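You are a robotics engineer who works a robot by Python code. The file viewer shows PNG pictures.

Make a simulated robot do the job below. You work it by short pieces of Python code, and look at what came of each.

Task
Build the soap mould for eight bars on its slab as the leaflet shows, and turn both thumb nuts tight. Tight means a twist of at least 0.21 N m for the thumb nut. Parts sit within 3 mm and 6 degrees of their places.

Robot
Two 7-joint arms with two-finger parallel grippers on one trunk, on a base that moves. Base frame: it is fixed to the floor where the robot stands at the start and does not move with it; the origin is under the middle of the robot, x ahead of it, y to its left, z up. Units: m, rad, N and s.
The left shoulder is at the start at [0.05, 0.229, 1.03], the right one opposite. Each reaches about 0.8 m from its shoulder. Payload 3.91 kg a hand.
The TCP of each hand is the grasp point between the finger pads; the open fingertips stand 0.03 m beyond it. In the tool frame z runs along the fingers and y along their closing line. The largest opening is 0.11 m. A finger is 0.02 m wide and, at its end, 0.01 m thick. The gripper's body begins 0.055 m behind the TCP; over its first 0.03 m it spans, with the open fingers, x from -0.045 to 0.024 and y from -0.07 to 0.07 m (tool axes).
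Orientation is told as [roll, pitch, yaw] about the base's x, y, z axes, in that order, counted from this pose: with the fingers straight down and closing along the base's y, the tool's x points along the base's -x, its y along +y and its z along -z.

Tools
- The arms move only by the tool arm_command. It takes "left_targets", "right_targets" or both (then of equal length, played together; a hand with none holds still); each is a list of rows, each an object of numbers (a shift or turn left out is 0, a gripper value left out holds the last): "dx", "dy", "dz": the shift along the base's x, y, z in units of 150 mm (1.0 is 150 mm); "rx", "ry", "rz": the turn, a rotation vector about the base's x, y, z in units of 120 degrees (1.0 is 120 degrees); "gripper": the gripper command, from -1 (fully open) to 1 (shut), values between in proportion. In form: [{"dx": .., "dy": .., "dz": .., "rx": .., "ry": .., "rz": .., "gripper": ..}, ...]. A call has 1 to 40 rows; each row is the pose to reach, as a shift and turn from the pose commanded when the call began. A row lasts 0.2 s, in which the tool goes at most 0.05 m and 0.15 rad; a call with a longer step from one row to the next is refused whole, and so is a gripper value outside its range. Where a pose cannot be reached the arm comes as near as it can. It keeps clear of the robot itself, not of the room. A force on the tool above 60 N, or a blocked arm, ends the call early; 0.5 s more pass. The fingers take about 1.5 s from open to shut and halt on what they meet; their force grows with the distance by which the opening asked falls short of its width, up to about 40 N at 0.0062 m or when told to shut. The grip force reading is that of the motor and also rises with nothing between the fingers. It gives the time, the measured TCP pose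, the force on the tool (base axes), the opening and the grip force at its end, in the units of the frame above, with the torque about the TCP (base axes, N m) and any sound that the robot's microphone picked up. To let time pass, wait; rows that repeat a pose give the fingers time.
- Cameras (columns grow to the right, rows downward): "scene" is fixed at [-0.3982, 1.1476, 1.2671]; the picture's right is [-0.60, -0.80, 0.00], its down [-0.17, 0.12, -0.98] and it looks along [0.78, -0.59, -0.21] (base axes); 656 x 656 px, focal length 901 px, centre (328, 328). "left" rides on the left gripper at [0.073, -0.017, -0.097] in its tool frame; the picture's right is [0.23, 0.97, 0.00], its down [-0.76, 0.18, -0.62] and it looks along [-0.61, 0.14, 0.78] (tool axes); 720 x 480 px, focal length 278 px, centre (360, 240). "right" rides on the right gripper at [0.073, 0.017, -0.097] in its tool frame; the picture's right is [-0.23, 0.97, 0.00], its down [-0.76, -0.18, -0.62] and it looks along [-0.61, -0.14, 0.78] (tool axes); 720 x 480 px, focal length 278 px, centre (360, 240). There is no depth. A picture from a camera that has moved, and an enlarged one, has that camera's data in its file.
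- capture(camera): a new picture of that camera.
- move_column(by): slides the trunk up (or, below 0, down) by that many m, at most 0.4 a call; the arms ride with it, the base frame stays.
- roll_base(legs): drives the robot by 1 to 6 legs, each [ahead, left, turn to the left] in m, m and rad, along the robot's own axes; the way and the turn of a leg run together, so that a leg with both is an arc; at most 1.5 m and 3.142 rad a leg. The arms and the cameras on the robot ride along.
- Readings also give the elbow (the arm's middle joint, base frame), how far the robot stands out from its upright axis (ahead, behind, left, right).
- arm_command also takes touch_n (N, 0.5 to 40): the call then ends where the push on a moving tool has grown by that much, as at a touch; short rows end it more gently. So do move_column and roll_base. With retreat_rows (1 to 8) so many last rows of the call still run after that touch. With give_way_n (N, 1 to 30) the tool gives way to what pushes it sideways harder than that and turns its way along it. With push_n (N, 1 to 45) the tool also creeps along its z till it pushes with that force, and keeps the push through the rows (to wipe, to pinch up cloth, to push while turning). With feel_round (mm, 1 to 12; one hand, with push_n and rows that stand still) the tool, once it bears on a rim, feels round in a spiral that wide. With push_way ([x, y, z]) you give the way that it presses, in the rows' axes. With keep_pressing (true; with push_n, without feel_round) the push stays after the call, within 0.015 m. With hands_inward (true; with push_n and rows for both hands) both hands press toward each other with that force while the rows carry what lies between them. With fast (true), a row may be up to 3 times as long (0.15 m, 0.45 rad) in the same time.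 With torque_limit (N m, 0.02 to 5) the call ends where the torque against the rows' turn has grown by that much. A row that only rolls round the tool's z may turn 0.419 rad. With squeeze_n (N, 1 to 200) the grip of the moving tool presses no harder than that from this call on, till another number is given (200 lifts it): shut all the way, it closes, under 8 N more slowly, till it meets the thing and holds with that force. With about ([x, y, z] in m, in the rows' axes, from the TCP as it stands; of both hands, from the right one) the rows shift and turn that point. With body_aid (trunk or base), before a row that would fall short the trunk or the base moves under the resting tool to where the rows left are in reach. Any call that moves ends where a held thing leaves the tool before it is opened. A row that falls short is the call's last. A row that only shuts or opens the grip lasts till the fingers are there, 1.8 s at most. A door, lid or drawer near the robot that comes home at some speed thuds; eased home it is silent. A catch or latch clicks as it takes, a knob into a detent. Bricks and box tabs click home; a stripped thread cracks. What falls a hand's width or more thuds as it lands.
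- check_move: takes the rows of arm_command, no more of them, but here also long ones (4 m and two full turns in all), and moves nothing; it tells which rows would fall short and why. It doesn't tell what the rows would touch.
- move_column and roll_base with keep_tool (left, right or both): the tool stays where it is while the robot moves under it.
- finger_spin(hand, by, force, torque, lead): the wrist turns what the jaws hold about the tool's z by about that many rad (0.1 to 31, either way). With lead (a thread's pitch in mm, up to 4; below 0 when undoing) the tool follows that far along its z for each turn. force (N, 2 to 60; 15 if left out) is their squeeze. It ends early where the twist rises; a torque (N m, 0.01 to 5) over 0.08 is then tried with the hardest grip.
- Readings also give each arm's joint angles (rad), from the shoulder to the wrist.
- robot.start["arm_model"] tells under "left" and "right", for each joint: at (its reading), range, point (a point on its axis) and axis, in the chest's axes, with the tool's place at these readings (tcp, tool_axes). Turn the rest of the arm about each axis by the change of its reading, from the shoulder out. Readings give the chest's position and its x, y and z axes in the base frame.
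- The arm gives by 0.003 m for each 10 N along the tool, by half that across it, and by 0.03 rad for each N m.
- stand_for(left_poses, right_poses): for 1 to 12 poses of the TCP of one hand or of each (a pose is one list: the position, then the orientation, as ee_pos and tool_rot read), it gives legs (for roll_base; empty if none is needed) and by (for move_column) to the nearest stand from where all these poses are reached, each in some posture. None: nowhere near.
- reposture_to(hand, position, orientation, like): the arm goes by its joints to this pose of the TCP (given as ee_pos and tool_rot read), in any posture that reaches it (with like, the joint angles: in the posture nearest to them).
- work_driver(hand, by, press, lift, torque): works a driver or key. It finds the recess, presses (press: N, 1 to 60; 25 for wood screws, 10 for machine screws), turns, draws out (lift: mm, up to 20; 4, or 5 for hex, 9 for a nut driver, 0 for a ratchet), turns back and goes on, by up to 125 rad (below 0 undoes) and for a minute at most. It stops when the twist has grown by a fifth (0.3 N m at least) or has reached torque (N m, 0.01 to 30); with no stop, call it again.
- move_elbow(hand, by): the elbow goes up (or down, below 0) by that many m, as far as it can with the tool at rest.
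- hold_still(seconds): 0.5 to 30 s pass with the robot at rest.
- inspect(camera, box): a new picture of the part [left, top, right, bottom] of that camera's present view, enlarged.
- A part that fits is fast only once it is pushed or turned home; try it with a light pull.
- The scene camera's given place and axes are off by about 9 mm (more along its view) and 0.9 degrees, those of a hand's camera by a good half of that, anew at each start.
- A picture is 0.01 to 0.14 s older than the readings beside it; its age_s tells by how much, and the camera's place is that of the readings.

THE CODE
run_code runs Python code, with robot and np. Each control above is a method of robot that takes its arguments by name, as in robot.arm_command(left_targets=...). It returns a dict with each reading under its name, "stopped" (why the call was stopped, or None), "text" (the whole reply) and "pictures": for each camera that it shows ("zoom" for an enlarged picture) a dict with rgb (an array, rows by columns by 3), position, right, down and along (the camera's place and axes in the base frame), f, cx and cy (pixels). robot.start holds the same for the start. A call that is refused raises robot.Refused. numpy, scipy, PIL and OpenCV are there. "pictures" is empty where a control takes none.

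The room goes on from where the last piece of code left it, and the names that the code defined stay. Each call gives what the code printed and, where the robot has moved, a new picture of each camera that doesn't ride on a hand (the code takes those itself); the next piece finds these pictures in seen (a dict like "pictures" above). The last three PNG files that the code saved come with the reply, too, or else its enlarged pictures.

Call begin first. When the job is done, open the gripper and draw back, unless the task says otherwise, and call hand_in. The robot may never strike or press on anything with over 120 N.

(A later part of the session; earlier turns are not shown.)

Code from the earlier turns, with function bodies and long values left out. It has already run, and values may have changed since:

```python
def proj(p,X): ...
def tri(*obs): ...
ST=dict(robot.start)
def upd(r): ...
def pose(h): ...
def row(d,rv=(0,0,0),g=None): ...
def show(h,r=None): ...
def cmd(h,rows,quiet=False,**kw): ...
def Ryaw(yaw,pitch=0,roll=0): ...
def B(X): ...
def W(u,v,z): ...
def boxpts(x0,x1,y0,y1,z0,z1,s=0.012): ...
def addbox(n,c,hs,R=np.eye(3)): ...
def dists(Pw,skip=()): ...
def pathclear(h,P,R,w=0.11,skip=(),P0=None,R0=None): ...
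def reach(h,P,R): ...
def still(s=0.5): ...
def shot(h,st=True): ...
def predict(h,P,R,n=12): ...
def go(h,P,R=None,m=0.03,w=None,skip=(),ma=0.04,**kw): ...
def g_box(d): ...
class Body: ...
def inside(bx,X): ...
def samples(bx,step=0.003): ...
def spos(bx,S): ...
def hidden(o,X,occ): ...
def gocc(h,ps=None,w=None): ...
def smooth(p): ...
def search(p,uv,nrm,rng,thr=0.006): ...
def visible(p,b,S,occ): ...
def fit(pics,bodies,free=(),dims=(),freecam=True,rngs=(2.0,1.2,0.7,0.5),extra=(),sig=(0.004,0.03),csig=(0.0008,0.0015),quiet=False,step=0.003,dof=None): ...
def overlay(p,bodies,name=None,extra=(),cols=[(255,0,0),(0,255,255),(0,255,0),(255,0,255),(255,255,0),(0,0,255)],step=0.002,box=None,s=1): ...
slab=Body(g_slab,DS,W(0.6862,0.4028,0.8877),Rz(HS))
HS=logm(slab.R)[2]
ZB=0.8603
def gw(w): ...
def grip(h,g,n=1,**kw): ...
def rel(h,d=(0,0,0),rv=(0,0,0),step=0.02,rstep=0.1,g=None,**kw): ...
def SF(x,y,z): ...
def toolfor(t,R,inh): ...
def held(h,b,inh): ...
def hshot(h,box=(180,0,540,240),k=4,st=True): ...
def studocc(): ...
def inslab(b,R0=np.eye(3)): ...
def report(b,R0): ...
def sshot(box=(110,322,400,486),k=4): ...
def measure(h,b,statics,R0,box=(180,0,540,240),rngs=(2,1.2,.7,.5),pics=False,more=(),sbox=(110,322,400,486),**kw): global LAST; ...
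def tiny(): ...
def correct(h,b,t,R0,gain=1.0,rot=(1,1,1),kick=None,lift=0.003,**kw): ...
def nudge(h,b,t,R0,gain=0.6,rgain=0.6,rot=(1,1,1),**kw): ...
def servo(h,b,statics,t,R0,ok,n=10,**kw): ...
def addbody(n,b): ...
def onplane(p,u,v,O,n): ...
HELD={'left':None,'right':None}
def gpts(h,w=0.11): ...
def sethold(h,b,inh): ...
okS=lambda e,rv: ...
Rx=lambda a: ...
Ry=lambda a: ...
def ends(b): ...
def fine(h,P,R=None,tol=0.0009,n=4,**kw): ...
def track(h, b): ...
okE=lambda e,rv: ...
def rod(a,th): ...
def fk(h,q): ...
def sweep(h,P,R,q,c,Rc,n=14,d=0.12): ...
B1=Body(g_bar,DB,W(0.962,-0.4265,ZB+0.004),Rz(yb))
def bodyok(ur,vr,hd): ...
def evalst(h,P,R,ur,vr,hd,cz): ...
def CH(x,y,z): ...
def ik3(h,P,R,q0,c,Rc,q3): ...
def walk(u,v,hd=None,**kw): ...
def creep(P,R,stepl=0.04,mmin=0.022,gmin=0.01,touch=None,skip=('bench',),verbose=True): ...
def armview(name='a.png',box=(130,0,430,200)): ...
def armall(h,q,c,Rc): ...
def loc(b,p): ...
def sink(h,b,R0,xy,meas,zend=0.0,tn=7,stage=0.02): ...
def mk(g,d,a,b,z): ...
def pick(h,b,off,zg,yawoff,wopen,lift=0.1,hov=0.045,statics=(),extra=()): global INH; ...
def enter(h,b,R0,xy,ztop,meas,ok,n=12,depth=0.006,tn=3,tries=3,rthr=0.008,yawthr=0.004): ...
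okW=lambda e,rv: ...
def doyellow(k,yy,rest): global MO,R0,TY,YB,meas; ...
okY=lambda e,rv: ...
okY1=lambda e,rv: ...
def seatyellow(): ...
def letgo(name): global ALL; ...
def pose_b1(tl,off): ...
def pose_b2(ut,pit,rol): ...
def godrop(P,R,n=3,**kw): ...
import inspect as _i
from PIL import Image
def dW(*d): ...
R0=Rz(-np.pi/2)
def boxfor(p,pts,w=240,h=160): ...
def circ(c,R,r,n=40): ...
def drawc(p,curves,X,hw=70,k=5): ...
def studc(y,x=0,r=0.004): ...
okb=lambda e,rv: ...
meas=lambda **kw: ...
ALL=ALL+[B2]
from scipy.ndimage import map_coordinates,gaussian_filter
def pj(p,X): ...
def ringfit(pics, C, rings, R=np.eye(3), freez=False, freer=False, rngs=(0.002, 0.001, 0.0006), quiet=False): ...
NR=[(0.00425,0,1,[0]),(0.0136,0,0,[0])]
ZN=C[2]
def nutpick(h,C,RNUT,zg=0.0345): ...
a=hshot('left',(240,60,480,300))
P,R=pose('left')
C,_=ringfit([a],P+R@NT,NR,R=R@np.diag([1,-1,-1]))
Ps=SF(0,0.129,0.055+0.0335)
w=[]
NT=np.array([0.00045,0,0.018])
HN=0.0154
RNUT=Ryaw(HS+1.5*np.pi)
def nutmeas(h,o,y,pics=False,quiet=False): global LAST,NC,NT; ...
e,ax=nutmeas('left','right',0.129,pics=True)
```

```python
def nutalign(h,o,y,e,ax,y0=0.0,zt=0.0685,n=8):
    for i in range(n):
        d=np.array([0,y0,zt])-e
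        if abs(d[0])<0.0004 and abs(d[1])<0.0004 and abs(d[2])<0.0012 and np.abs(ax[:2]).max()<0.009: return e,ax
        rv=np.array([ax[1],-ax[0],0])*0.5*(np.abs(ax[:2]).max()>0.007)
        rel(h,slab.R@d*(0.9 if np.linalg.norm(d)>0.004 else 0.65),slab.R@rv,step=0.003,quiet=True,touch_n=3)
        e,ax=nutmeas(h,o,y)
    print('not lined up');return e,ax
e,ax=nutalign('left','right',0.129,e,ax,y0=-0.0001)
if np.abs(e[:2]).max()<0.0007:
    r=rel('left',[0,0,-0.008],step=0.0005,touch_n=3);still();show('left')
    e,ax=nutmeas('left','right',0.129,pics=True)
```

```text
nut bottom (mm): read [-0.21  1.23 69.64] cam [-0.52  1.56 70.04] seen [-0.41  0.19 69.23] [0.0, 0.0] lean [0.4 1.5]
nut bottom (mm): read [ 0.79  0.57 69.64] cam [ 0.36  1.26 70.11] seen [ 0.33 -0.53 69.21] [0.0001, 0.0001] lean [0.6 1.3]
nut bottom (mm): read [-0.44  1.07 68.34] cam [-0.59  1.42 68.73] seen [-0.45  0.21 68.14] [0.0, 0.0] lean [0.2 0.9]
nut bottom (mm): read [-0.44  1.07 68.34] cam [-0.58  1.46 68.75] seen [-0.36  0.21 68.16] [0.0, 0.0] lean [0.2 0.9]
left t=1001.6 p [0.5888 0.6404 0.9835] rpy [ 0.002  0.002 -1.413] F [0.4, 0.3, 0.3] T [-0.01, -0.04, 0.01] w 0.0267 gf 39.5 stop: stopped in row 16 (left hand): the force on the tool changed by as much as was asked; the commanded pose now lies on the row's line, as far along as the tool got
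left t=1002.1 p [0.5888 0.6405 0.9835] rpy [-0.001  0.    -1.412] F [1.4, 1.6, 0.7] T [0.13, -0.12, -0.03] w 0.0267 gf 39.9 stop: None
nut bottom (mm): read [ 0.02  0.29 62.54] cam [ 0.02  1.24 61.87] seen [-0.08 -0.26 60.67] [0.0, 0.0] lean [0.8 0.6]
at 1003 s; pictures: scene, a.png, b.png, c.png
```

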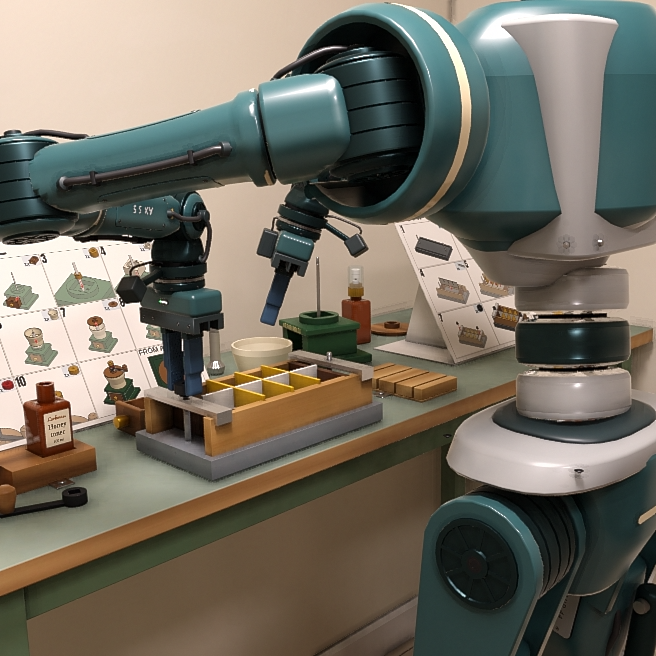

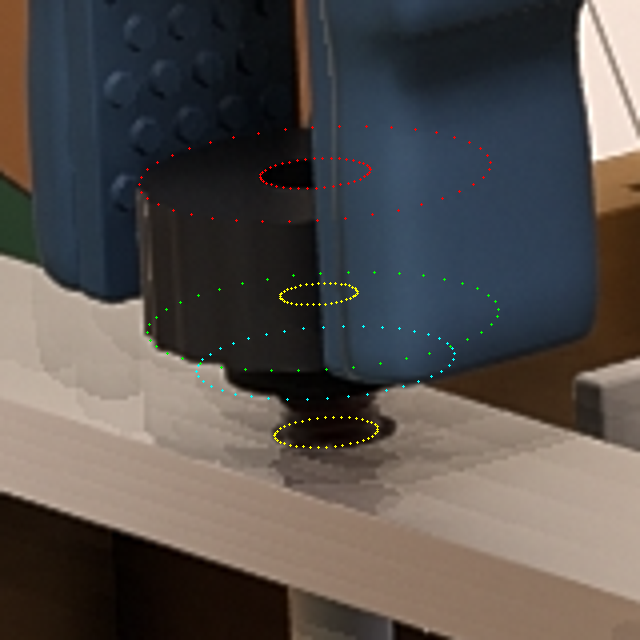

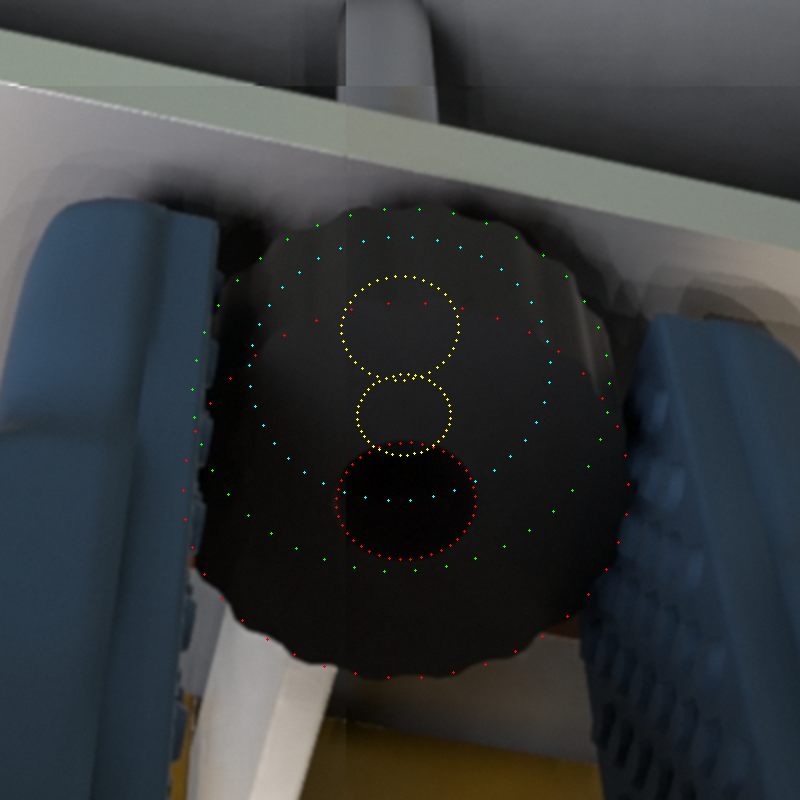

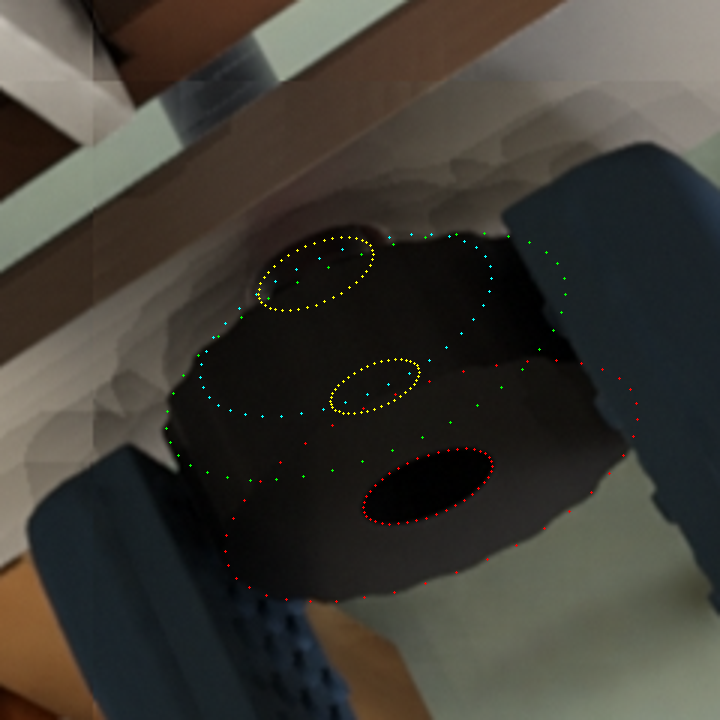

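```python
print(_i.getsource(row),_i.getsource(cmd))
def turn(h,ang,st=0.2,**kw):
    P,R=pose(h);n=int(np.ceil(abs(ang)/st))
    return cmd(h,[row([0,0,0],R[:,2]*ang*(i+1)/n) for i in range(n)],**kw)
r=turn('left',2.6,push_n=4,torque_limit=0.15);print(r['text'][:1500])
still();show('left');print(slab.R.T@(pose('left')[0]-slab.t)*1000)
```

```text
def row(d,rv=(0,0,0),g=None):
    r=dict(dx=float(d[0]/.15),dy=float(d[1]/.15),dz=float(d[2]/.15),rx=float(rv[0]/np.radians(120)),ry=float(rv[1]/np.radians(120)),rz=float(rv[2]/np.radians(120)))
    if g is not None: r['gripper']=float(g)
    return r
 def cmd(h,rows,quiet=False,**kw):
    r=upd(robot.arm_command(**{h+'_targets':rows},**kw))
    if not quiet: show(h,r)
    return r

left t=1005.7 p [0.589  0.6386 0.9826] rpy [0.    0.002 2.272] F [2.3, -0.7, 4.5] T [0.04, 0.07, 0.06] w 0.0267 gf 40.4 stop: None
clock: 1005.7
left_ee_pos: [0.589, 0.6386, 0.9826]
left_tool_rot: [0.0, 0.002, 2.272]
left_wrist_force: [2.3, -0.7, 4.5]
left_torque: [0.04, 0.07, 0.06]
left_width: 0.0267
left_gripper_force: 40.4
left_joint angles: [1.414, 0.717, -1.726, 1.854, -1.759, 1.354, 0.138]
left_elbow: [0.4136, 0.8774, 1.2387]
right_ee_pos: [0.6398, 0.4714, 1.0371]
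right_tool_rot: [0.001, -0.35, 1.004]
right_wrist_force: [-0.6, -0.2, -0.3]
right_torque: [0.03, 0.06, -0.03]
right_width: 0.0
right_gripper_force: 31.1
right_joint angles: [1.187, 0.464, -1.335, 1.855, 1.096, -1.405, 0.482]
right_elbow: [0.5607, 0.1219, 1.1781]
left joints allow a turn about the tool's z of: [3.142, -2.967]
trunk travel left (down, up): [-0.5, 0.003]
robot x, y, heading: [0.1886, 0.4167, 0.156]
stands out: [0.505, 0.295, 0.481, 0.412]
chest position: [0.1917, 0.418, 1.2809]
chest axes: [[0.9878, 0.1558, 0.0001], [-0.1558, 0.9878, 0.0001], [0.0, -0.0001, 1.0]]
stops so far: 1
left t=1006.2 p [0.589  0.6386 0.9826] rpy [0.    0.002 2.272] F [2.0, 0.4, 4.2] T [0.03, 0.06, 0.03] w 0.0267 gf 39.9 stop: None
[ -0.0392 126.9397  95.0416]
at 1006 s; pictures: scene
```

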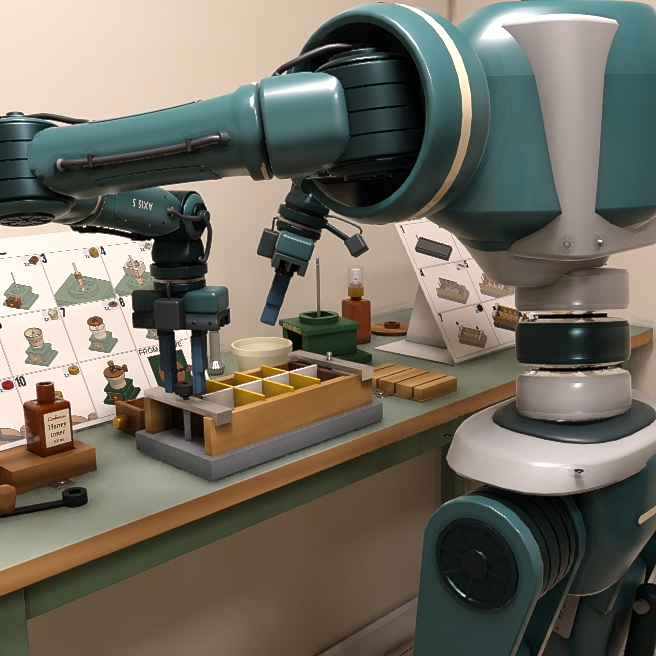

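```python
r=turn('left',2.5,push_n=4,torque_limit=0.15)
still();show('left');z0=(slab.R.T@(pose('left')[0]-slab.t)*1000);print(z0)
r=rel('left',[0,0,0.004],step=0.0005,touch_n=8);still();show('left');print(slab.R.T@(pose('left')[0]-slab.t)*1000)
s=sshot((150,360,230,420),k=6);Image.fromarray(s['rgb']).save('a.png')
```

```text
left t=1009.2 p [0.5887 0.6395 0.9807] rpy [-0.001 -0.003 -0.229] F [2.1, 1.2, 4.2] T [-0.03, -0.01, 0.04] w 0.0267 gf 40.4 stop: None
left t=1009.7 p [0.5887 0.6395 0.9807] rpy [-0.001 -0.001 -0.229] F [1.2, 1.8, 5.3] T [-0.03, 0.03, 0.04] w 0.0267 gf 40.4 stop: None
[ -0.1983 127.875   93.1416]
left t=1011.4 p [0.5887 0.6396 0.9807] rpy [-0.001 -0.001 -0.228] F [0.7, -0.5, -5.7] T [-0.04, -0.05, -0.04] w 0.0267 gf 39.6 stop: None
left t=1011.9 p [0.5887 0.6396 0.9807] rpy [-0.001 -0.001 -0.228] F [-0.5, -0.4, -6.6] T [0.0, 0.0, -0.04] w 0.0267 gf 39.7 stop: None
[ -0.183  127.9738  93.1416]
at 1012 s; pictures: scene, a.png
```

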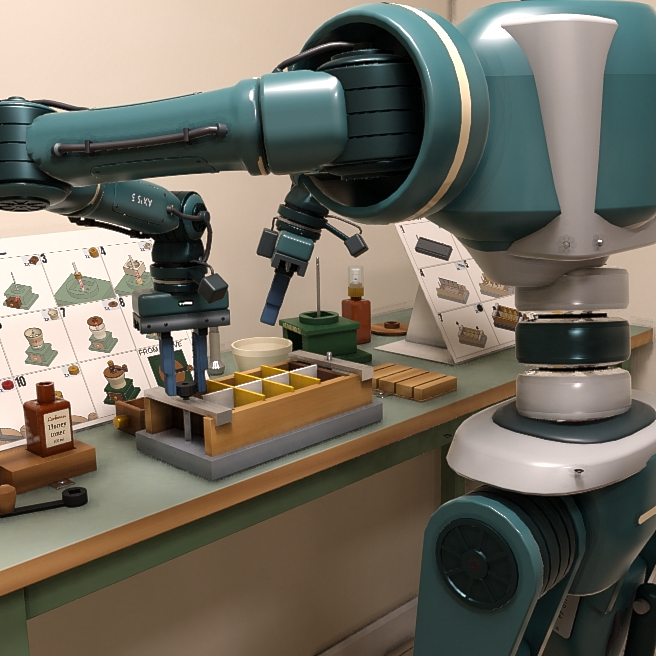

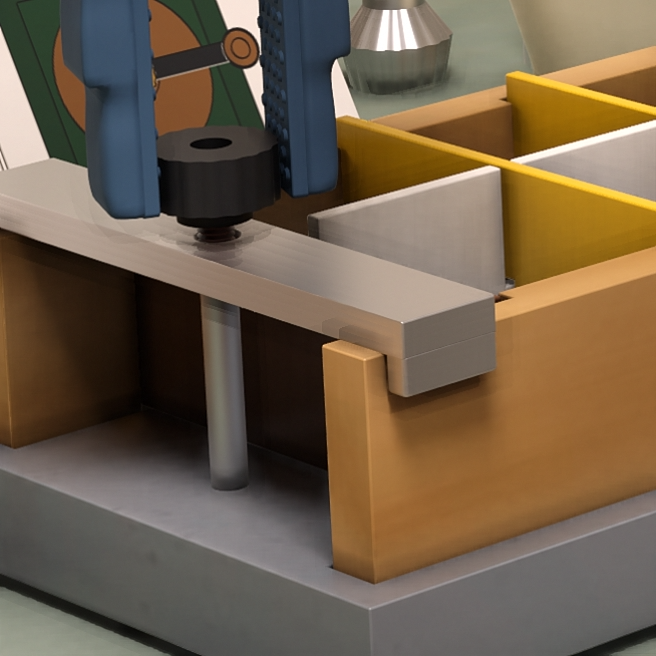

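```python
r=rel('left',[0,0,-0.002],step=0.0005);still();show('left')
e0,_=nutmeas('left','right',0.129)
r=upd(robot.finger_spin(hand='left',by=12.0,force=15,torque=0.3,lead=1.25));print(r['text'][:1800])
still();show('left');print(slab.R.T@(pose('left')[0]-slab.t)*1000)
s=sshot((150,360,230,420),k=6);Image.fromarray(s['rgb']).save('a.png')
```

```text
left t=1012.8 p [0.5887 0.6396 0.9807] rpy [-0.001 -0.003 -0.228] F [1.8, -0.9, -4.0] T [-0.01, 0.08, 0.0] w 0.0267 gf 39.5 stop: None
left t=1013.3 p [0.5887 0.6396 0.9807] rpy [-0.001 -0.003 -0.228] F [1.2, -2.1, -4.8] T [-0.02, 0.01, -0.03] w 0.0267 gf 39.9 stop: None
nut bottom (mm): read [-0.5  -0.93 59.74] cam [-0.97  0.59 60.6 ] seen [ 0.78 -0.35 58.69] [0.0001, 0.0001] lean [-3.6  2.1]
clock: 1060.9
left_ee_pos: [0.5882, 0.6401, 0.9794]
left_tool_rot: [-0.012, -0.001, 0.337]
left_wrist_force: [1.1, -1.1, -0.2]
left_mean force: [0.26, 0.13, 0.0]
left_torque: [0.0, -0.02, -0.01]
left_width: 0.0419
left_gripper_force: 0.0
left_joint angles: [1.22, 0.73, -1.491, 1.855, -1.862, 1.487, -1.836]
left_elbow: [0.4022, 0.8795, 1.1953]
right_ee_pos: [0.6398, 0.4715, 1.0371]
right_tool_rot: [0.001, -0.35, 1.004]
right_wrist_force: [0.1, 0.1, 0.2]
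right_mean force: [-0.16, 0.08, 0.15]
right_torque: [0.0, -0.04, 0.0]
right_width: 0.0
right_gripper_force: 30.9
right_joint angles: [1.189, 0.464, -1.335, 1.855, 1.098, -1.407, 0.482]
right_elbow: [0.5593, 0.1233, 1.1791]
trunk travel left (down, up): [-0.5, 0.003]
robot x, y, heading: [0.1886, 0.4167, 0.156]
stands out: [0.495, 0.295, 0.482, 0.412]
chest position: [0.192, 0.4183, 1.2794]
chest axes: [[0.9878, 0.1558, 0.0], [-0.1558, 0.9878, 0.0], [0.0, 0.0, 1.0]]
stops so far: 1
fingers rolled: 12.008
strokes: 5
left t=1061.4 p [0.5882 0.6401 0.9794] rpy [-0.012 -0.001  0.337] F [0.7, -0.4, 0.0] T [-0.05, 0.01, 0.0] w 0.0419 gf 0.2 stop: None
[ -0.6008 128.5443  91.8416]
at 1061 s; pictures: scene, a.png
```

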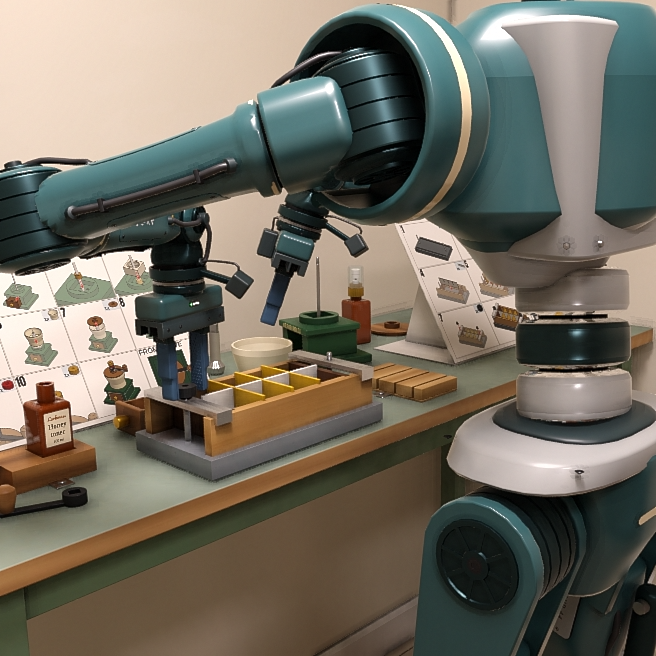

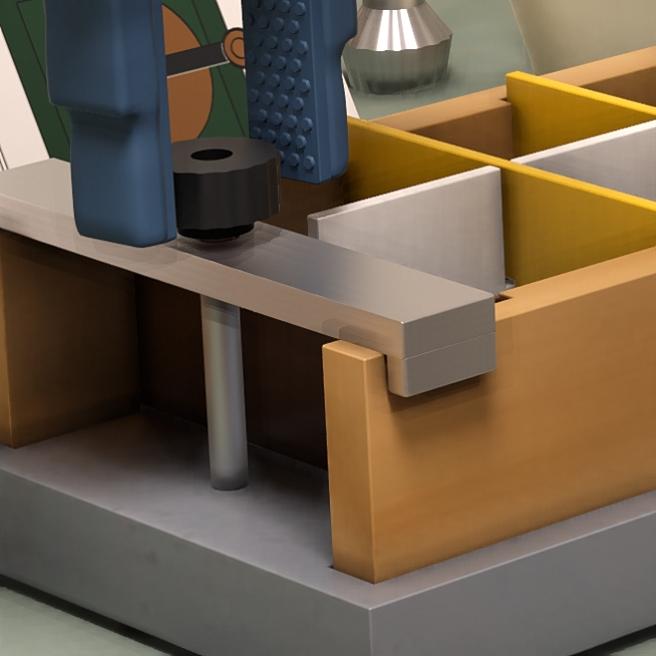

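```python
P,R=pose('left');fine('left',SF(0,0.129,0.0912),Ryaw(0.337),tol=0.0008,n=3,touch_n=3)
r=upd(robot.finger_spin(hand='left',by=15.0,force=15,torque=0.32,lead=1.25));print(r['stopped']);print(r['text'][-500:])
still();show('left');print(slab.R.T@(pose('left')[0]-slab.t)*1000)
s=sshot((150,360,230,420),k=6);Image.fromarray(s['rgb']).save('a.png')
```

```text
fine left [-0.6 -1.4 -1.9] mm
the twist at the wrist rose to the torque asked for
dth: 0.0
right_gripper_force: 31.0
right_joint angles: [1.189, 0.464, -1.335, 1.855, 1.098, -1.407, 0.482]
right_elbow: [0.5593, 0.1233, 1.1791]
trunk travel left (down, up): [-0.5, 0.003]
robot x, y, heading: [0.1886, 0.4167, 0.156]
stands out: [0.495, 0.295, 0.48, 0.412]
chest position: [0.192, 0.4183, 1.2794]
chest axes: [[0.9878, 0.1558, 0.0], [-0.1558, 0.9878, 0.0], [0.0, 0.0, 1.0]]
stops so far: 1
fingers rolled: 8.308
strokes: 6
stopped: the twist at the wrist rose to the torque asked for
left t=1120.3 p [0.5877 0.6403 0.9755] rpy [0.007 0.004 1.342] F [-0.1, 0.9, -0.7] T [0.0, 0.01, 0.01] w 0.0416 gf 0.1 stop: None
[ -1.0644 128.8183  87.9416]
at 1120 s; pictures: scene, a.png
```

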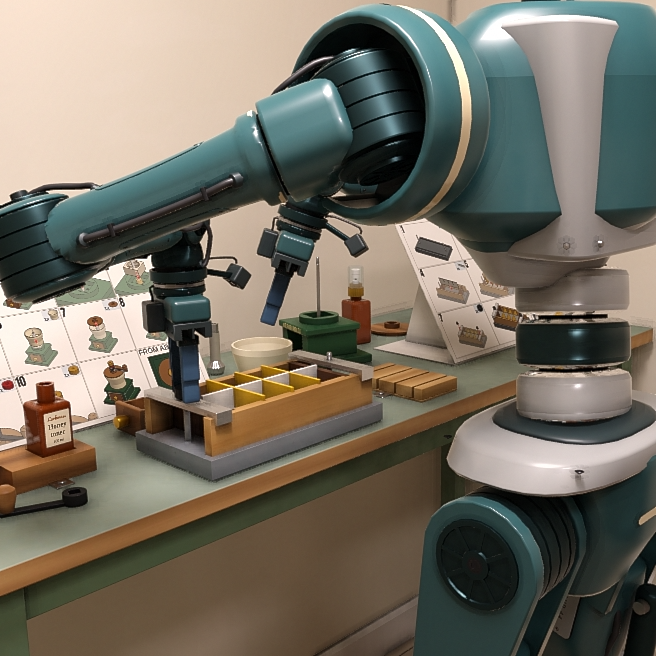

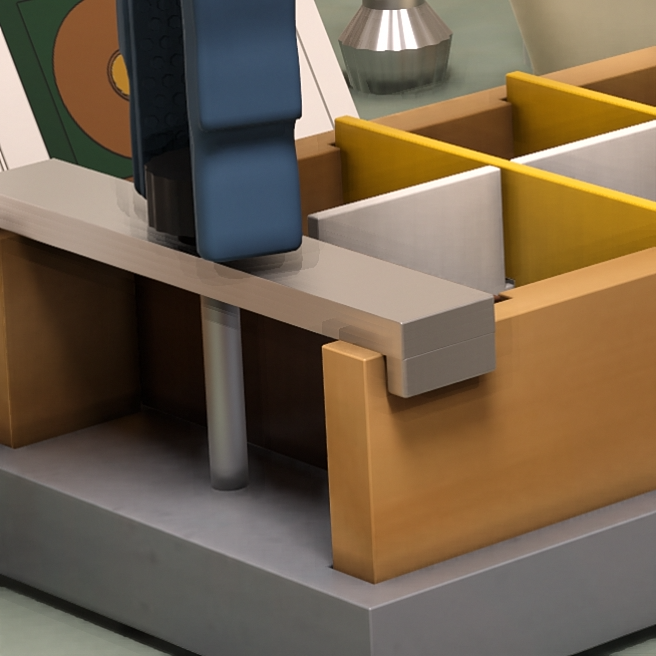

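```python
def tmean(h,n=8):
    T_=[];F_=[]
    for i in range(n):
        still();T_.append(ST[h+'_torque']);F_.append(ST[h+'_wrist_force'])
    return np.mean(T_,0),np.mean(F_,0)
def twist(h,target=0.29,st=0.012,n=14):
    T0,F0=tmean(h);print('free',np.round(T0,3),np.round(F0,1))
    grip(h,1,n=2,squeeze_n=200);T1,F1=tmean(h);print('gripped',np.round(T1,3),np.round(F1,1),ST[h+'_width'])
    y0=ST[h+'_tool_rot'][2]
    for i in range(n):
        r=turn(h,st,quiet=True);T_,F_=tmean(h,5)
        print(i,'turned',round(y0-ST[h+'_tool_rot'][2],3),'Tz',round(T_[2]-T0[2],3),np.round(F_,1))
        if T_[2]-T0[2]>target: break
    T_,F_=tmean(h,10);print('held Tz',round(T_[2]-T0[2],3))
rel('left',[0.0007,0,0.002],step=0.001);still()
twist('left')
```

```text
left t=1121.2 p [0.5905 0.6407 0.978 ] rpy [0.007 0.004 1.342] F [-0.2, 0.0, 0.4] T [-0.01, 0.0, 0.0] w 0.0416 gf 0.0 stop: None
free [ 0.002 -0.001  0.009] [-0.   0.1  0.2]
left t=1126.5 p [0.5892 0.6411 0.9785] rpy [0.009 0.004 1.342] F [-3.0, 0.2, -0.4] T [0.02, 0.1, 0.03] w 0.0267 gf 40.0 stop: None
gripped [ 0.02   0.071 -0.014] [-2.5  0.9 -0.3] 0.0267
0 turned 0.007 Tz 0.109 [-2.8  1.8 -0.1]
1 turned 0.023 Tz 0.089 [-3.6  1.6  2.4]
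2 turned 0.037 Tz 0.061 [-3.2  1.6  2.6]
3 turned 0.051 Tz 0.089 [-3.   1.2  2.4]
4 turned 0.06 Tz 0.091 [-2.9  1.7  0.1]
5 turned 0.073 Tz 0.095 [-1.4  3.4  0.4]
6 turned 0.082 Tz 0.099 [-1.7  3.   0.2]
7 turned 0.095 Tz 0.085 [1.1 2.5 0.3]
8 turned 0.106 Tz 0.089 [-0.4  3.7  0.6]
9 turned 0.121 Tz 0.083 [-1.8  2.4  0.8]
10 turned 0.131 Tz 0.099 [2.3 2.7 0.3]
11 turned 0.146 Tz 0.055 [0.3 1.1 2.5]
12 turned 0.156 Tz 0.069 [ 0.3 -0.3  0.1]
13 turned 0.173 Tz 0.089 [-0.2  0.4  0. ]
held Tz 0.06
at 1178 s; pictures: scene
```

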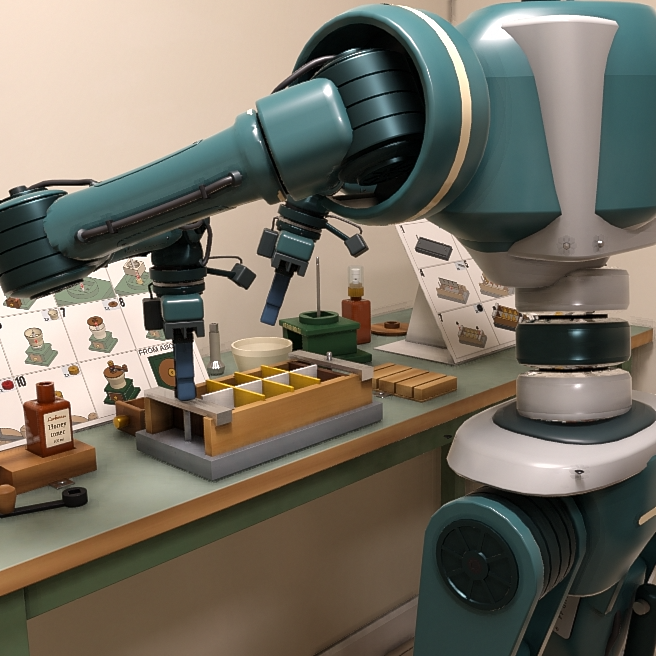

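```python
NLOB=18
def knurl(h,y,name=None,zt=0.055+0.0154):
    a=hshot(h,(240,60,480,300));C0=SF(0,y,zt)
    C,_=ringfit([a],C0,NR,rngs=(0.003,0.0015,0.0008),quiet=True)
    G=gaussian_filter(np.log(a['rgb'].astype(float).mean(2)+8),1.0)
    th=np.linspace(0,2*np.pi,720,endpoint=False);U=np.stack([np.cos(th),np.sin(th),0*th],1);ss=np.linspace(0.0125,0.0148,47)
    uv=pj(a,C+U[:,None,:]*ss[None,:,None]);val=map_coordinates(G,[uv[...,1]-.5,uv[...,0]-.5],order=1)
    g=np.gradient(val,axis=1);rad=ss[g.argmax(1)];P,R=pose(h)
    m=(U@R[:,0]<-0.55)
    out=[]
    for n_ in range(14,25):
        A=np.c_[np.cos(n_*th[m]),np.sin(n_*th[m]),np.ones(m.sum()),np.cos(th[m]),np.sin(th[m])];c=np.linalg.lstsq(A,rad[m],rcond=None)[0]
        out.append((n_,np.hypot(c[0],c[1]),np.arctan2(c[1],c[0])/n_))
    if name: Image.fromarray(drawc(a,[(circ(C,np.eye(3),0.00425),(255,0,0)),([C+np.array([np.cos(t),np.sin(t),0])*r_ for t in np.arange(0,6.28,np.pi/9) for r_ in (0.0150,0.0153,0.0156)],(255,255,0))],C,hw=200,k=2)).save(name)
    return out
k0=knurl('left',0.129,'a.png');print([(n,round(a_*1000,2),round(p,3)) for n,a_,p in k0]);y0=ST['left_tool_rot'][2]
r=turn('left',0.5,st=0.025,torque_limit=0.25);y1=ST['left_tool_rot'][2]
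print(tmean('left',3))
k1=knurl('left',0.129,'b.png');print([(n,round(a_*1000,2),round(p,3)) for n,a_,p in k1],y0-y1)
```

```text
[(14, np.float64(0.03), np.float64(0.091)), (15, np.float64(0.05), np.float64(-0.082)), (16, np.float64(0.15), np.float64(0.009)), (17, np.float64(0.24), np.float64(0.079)), (18, np.float64(0.28), np.float64(0.139)), (19, np.float64(0.21), np.float64(-0.137)), (20, np.float64(0.11), np.float64(-0.074)), (21, np.float64(0.01), np.float64(-0.066)), (22, np.float64(0.06), np.float64(-0.098)), (23, np.float64(0.06), np.float64(-0.048)), (24, np.float64(0.02), np.float64(-0.014))]
left t=1180.8 p [0.5886 0.639  0.9779] rpy [0.004 0.01  1.059] F [-0.1, 0.5, 0.7] T [-0.08, 0.02, -0.09] w 0.0263 gf 40.3 stop: stopped in row 6 (left hand): the torque grew by the amount asked; the commanded pose is now the measured one
(array([ 0.0033, -0.0233, -0.0567]), array([-0.7333, -0.5   , -0.1667]))
[(14, np.float64(0.04), np.float64(0.078)), (15, np.float64(0.03), np.float64(-0.094)), (16, np.float64(0.14), np.float64(-0.01)), (17, np.float64(0.25), np.float64(0.054)), (18, np.float64(0.27), np.float64(0.11)), (19, np.float64(0.23), np.float64(0.16)), (20, np.float64(0.12), np.float64(-0.111)), (21, np.float64(0.01), np.float64(-0.14)), (22, np.float64(0.07), np.float64(-0.138)), (23, np.float64(0.06), np.float64(-0.086)), (24, np.float64(0.01), np.float64(-0.025))] 0.11099999999999999
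at 1183 s; pictures: scene, a.png, b.png
```

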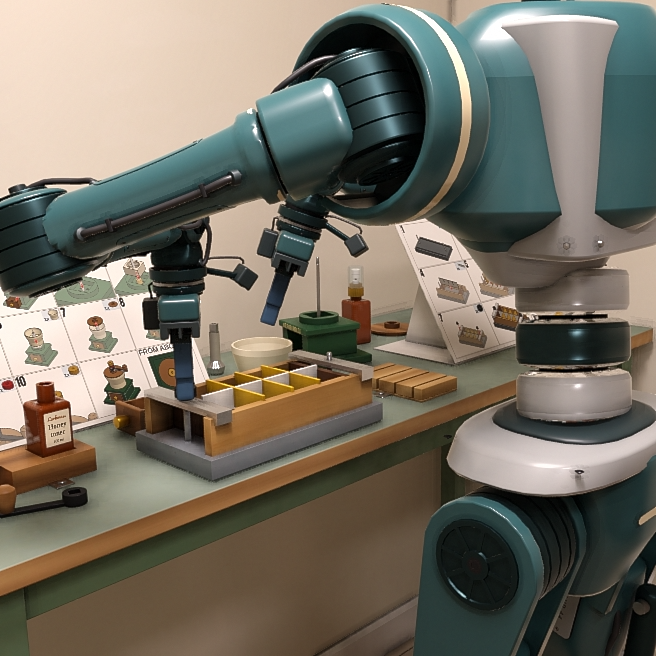

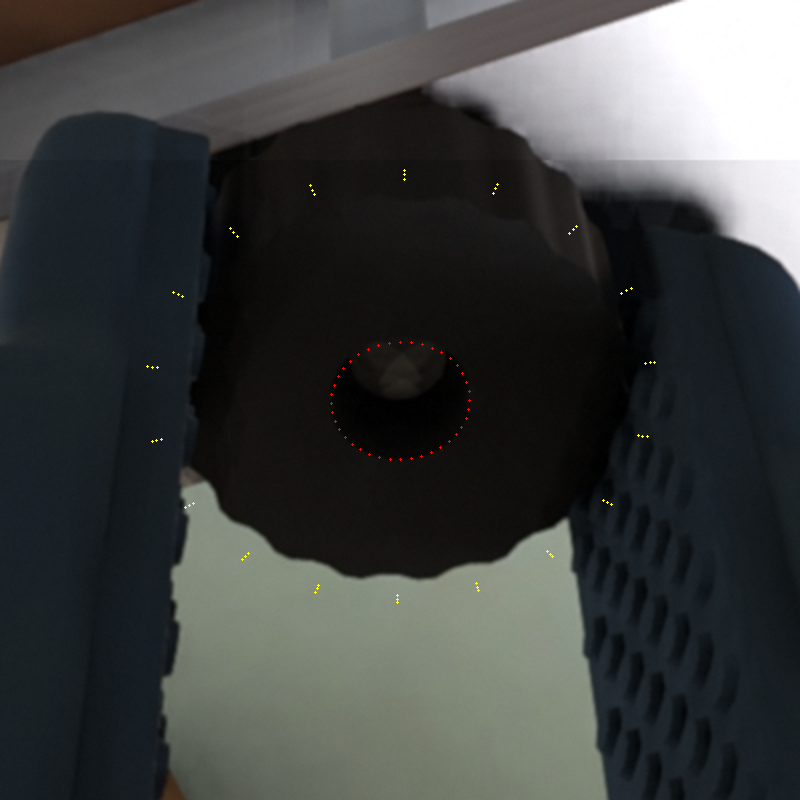

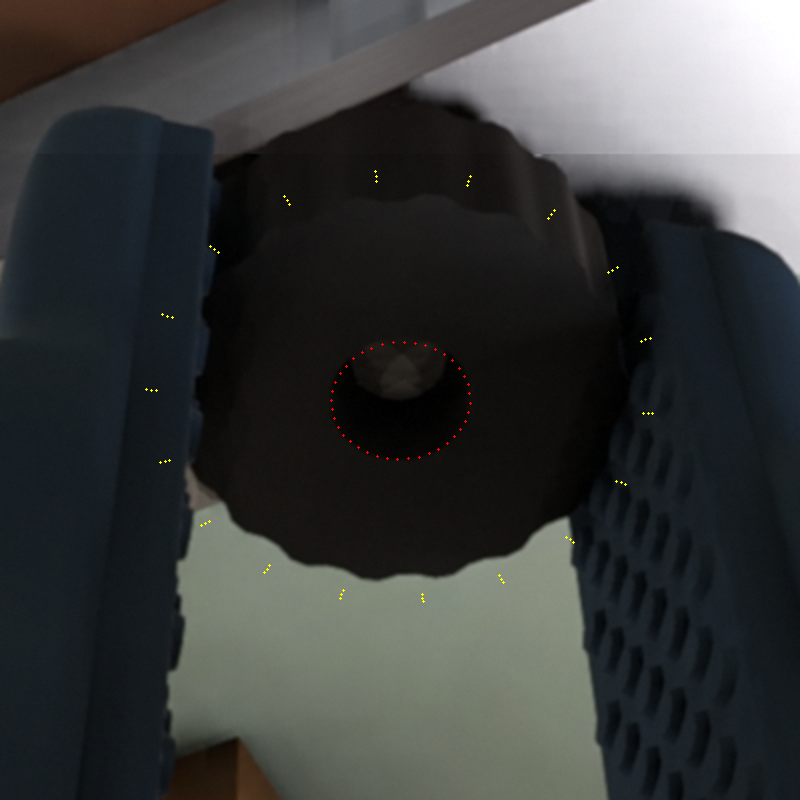

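```python
def kn(h,y,name=None): 
    o=knurl(h,y,name);return round(o[4][2],3),round(o[4][1]*1000,2)
grip('left',gw(0.036),n=2);still();print('open',kn('left',0.129),tmean('left',4))
grip('left',1,n=2);still();print('shut',kn('left',0.129),tmean('left',4),ST['left_width'])
for st_ in (0.025,0.03,0.03):
    y0=ST['left_tool_rot'][2]
    r=turn('left',st_,quiet=True);seq=[ST['left_torque'][2]]
    for i in range(4): still();seq.append(ST['left_torque'][2])
    print(st_,'hand',round(y0-ST['left_tool_rot'][2],3),seq,'knurl',kn('left',0.129),ST['left_width'])
    if max(seq)>0.33: break
tiny()
```

```text
left t=1183.6 p [0.5887 0.639  0.9779] rpy [0.006 0.011 1.063] F [-0.5, -0.2, 0.2] T [0.01, -0.02, 0.02] w 0.0363 gf 0.1 stop: None
open (np.float64(0.109), np.float64(0.27)) (array([-0.005,  0.   ,  0.01 ]), array([0.  , 0.35, 0.1 ]))
left t=1187.4 p [0.5886 0.639  0.9779] rpy [0.006 0.011 1.063] F [-0.3, -0.1, -0.7] T [0.04, -0.02, -0.02] w 0.0262 gf 39.9 stop: None
shut (np.float64(0.11), np.float64(0.27)) (array([-0.0125,  0.    , -0.0125]), array([-0.2  ,  0.325,  0.325])) 0.0262
0.025 hand 0.017 [0.3, 0.15, 0.14, 0.1, 0.04] knurl (np.float64(0.093), np.float64(0.27)) 0.0261
0.03 hand 0.031 [0.33, 0.19, 0.16, 0.06, 0.1] knurl (np.float64(0.077), np.float64(0.28)) 0.0261
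0.03 hand 0.029 [0.34, 0.19, 0.14, 0.13, 0.08] knurl (np.float64(0.046), np.float64(0.28)) 0.0261
at 1200 s; pictures: scene, z.png
```

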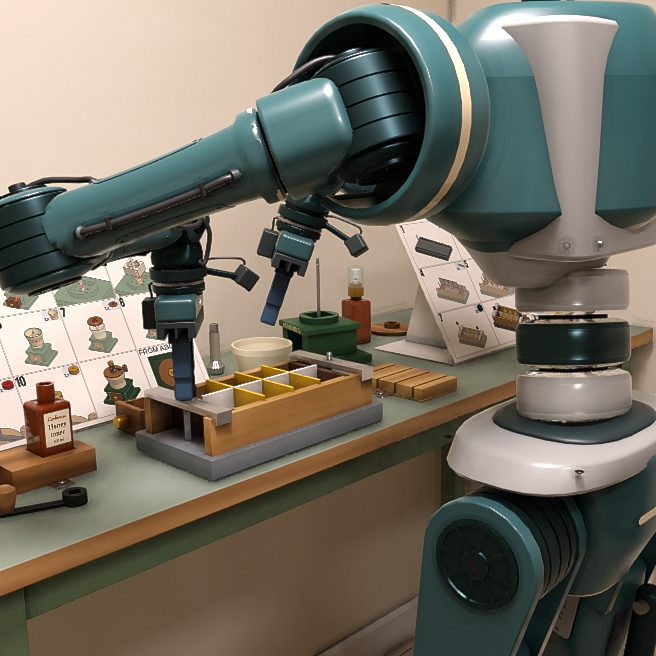

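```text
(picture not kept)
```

```python
print([k for k in ST if 'sound' in k.lower()])
grip('left',gw(0.04),n=2);still();print(kn('left',0.129));HELD['left']=None
rel('left',[0,0,0.05],step=0.005,touch_n=3);still()
a=hshot('left',(180,0,540,240));s=sshot();b=hshot('right',(340,40,700,280))
occ=studocc()+[(np.array([[[-.014,-.014,0],[.014,.014,.0154]]]),SF(0,0.129,0.055),slab.R,0.002)]
fit([s,a,b],ALL,free=[9],extra=occ,quiet=True);report(B1,R0)
C,_=ringfit([a,b],SF(0,0.129,0.0704),[(0.00425,0,1,[0,1]),(0.0136,0,0,[0,1])],freez=True);print(slab.R.T@(C-slab.t)*1000)
addbox('N1',B(SF(0,0.129,0.063)),np.array([0.014,0.014,0.008]),np.eye(3))
s=sshot((150,360,230,420),k=6);Image.fromarray(s['rgb']).save('a.png')
```

```text
[]
left t=1200.4 p [0.5875 0.64   0.977 ] rpy [0.006 0.01  0.982] F [-0.5, -0.5, 0.2] T [-0.02, -0.01, 0.03] w 0.0401 gf 0.0 stop: None
(np.float64(0.046), np.float64(0.28))
left t=1203.8 p [0.5891 0.6395 1.0281] rpy [0.006 0.01  0.984] F [0.0, -0.1, 1.0] T [0.0, 0.0, -0.05] w 0.0401 gf 0.1 stop: None
in slab: t(mm) [ -0.66 128.87  47.17] rv(mrad) [ 5.2 -1.1 -1.4]
ring n 248 med 0.45 r [ 4.25 13.6 ]
[ -0.1083 128.8683  71.002 ]
at 1205 s; pictures: scene, a.png
```

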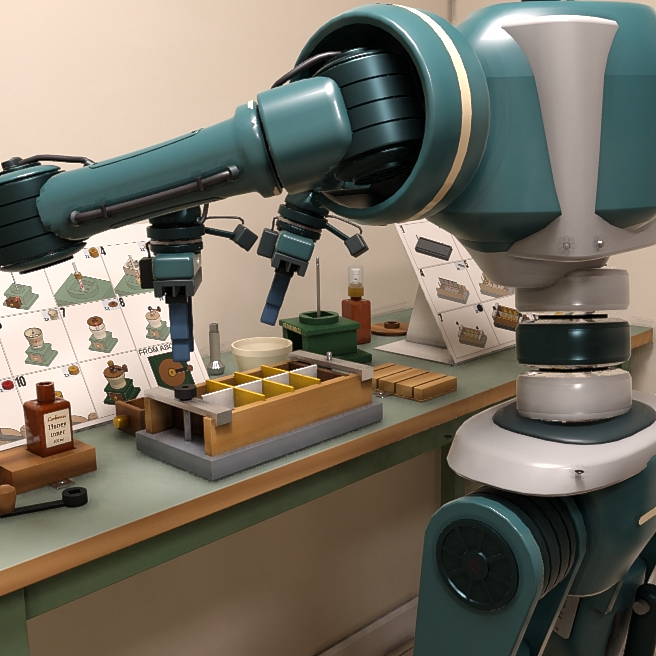

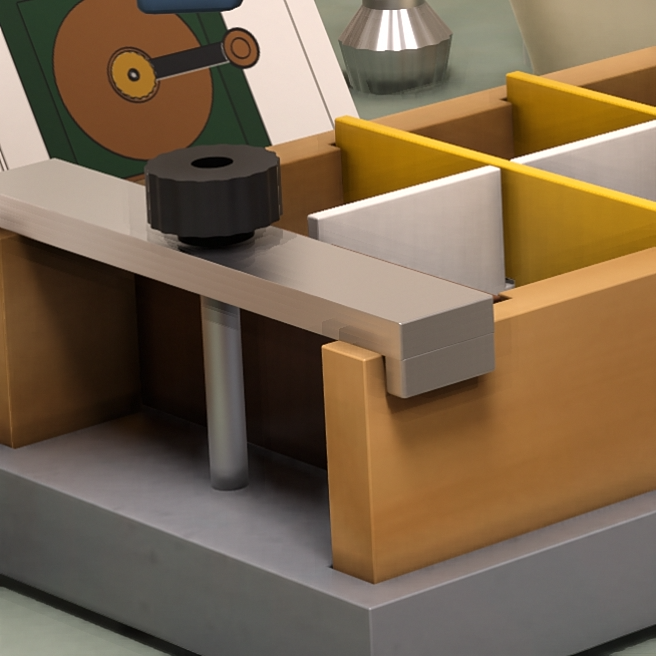

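```python
go('left',W(0.62,0.56,1.13),Ryaw(HS+0.3),m=0.02);still()
upd(robot.move_elbow(hand='left',by=0.06));print(ST['left_joint angles'])
go('right',W(0.62,0.15,1.12),Ryaw(HS+1.2),g=gw(0.042));still()
walk(0.26,0.19,0.16)
N2=W(0.635,-0.388,ZN)
RNUT=Ryaw(HS+np.pi/2);Pn=np.array([N2[0],N2[1],ZB+0.0345])
for z in (0.18,0.04,0.0):
    print(reach('right',Pn+[0,0,z],RNUT)[:200],predict('right',Pn+[0,0,z],RNUT),pathclear('right',Pn+[0,0,z],RNUT,0.042,skip=('nuts','bench')))
```

```text
left t=1206.8 p [0.5162 0.6587 1.129 ] rpy [0.    0.    0.453] F [0.0, -0.6, 0.5] T [-0.01, -0.04, 0.03] w 0.0401 gf 0.0 stop: None
   B [0.6202 0.5619 1.129 ] arm (0.246, 'elbow', 'post') q [1.407, 0.899, -1.234, 2.196, -1.532, 1.799, -1.564]
[1.717, 0.93, -1.6, 2.194, -1.447, 1.592, -1.58]
right t=1210.3 p [0.5845 0.2542 1.1227] rpy [-0.004 -0.001  1.351] F [0.5, 0.2, -0.3] T [0.0, 0.0, 0.01] w 0.0418 gf 0.1 stop: None
   B [0.6191 0.1516 1.1227] arm (0.305, 'fore', 'soapleaf') q [1.33, 1.021, -1.18, 2.196, 1.573, -1.794, -0.044]
base [0.2634 0.1916 0.167 ] None R [ 0.6249 -0.0346  1.1233] L [0.6238 0.375  1.1281]
every row is in reach ((0.155, 'wrist', 'rwall'), True, array([ 1.1681,  1.5508, -1.2099,  1.4869,  1.5664, -1.5285, -1.6239])) (0.097, 'rwall')
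every row is in reach ((0.133, 'wrist', 'ribR2'), True, array([ 0.9461,  1.4326, -1.3665,  1.3526,  1.5799, -1.1477, -1.6494])) (0.05, 'soapleaf')
every row is in reach ((0.119, 'wrist', 'soapleaf'), True, array([ 0.8867,  1.3669, -1.3954,  1.2712,  1.591 , -1.0577, -1.672 ])) (0.034, 'soapleaf')
at 1214 s; pictures: scene
```

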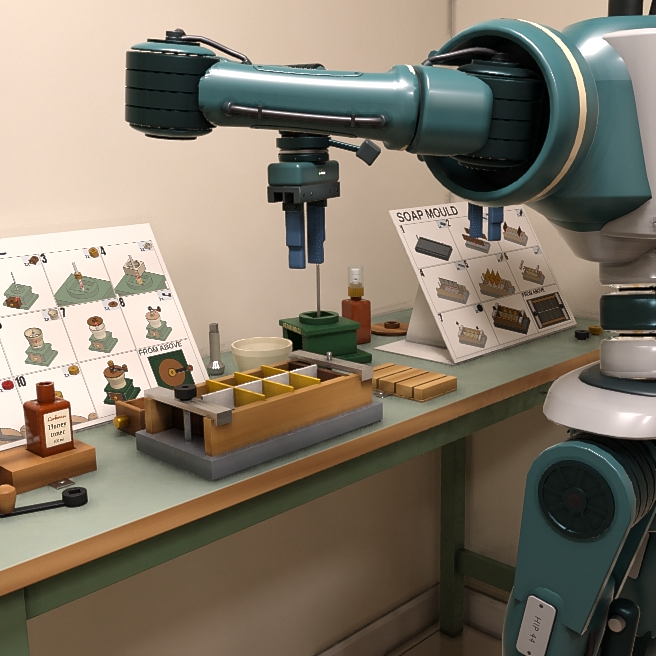

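```python
go('right',Pn+[0,0,0.16],RNUT);still()
go('right',Pn+[0,0,0.045],RNUT,m=0.02,step=0.02);still()
a=hshot('right',(180,0,540,240))
C,rr=ringfit([a],N2,[(0.00425,0,1,[0]),(0.0136,0,0,[0])],freer=True,rngs=(0.0035,0.002,0.001,0.0007));print(B(C),rr)
Image.fromarray(drawc(a,[(circ(C,np.eye(3),r_),(255,0,0)) for r_ in rr]+[(circ(C-[0,0,0.012],np.eye(3),rr[1]),(0,255,0))],C-[0,0,0.02],hw=400,k=1)).save('a.png')
s=sshot((560,310,620,350),k=6);Image.fromarray(s['rgb']).save('b.png')
```

```text
right t=1216.8 p [ 0.6927 -0.2719  1.0493] rpy [-0.001  0.     1.721] F [0.4, -0.2, 0.4] T [0.0, -0.02, 0.0] w 0.0418 gf 0.1 stop: None
   B [ 0.6367 -0.3852  1.0493] arm (0.157, 'wrist', 'rwall') q [1.056, 1.538, -1.168, 1.482, 1.564, -1.456, -1.613]
right t=1218.9 p [ 0.69   -0.2777  0.9426] rpy [-0.002  0.001  1.729] F [0.1, 0.0, -0.4] T [0.01, 0.0, 0.04] w 0.0418 gf 0.1 stop: None
   B [ 0.6331 -0.3904  0.9426] arm (0.137, 'wrist', 'ribR2') q [0.876, 1.445, -1.269, 1.361, 1.571, -1.175, -1.658]
ring n 139 med 0.23 r [ 4.26 13.68]
[ 0.6346 -0.389   0.8757] [0.0043 0.0137]
at 1220 s; pictures: scene, a.png, b.png
```

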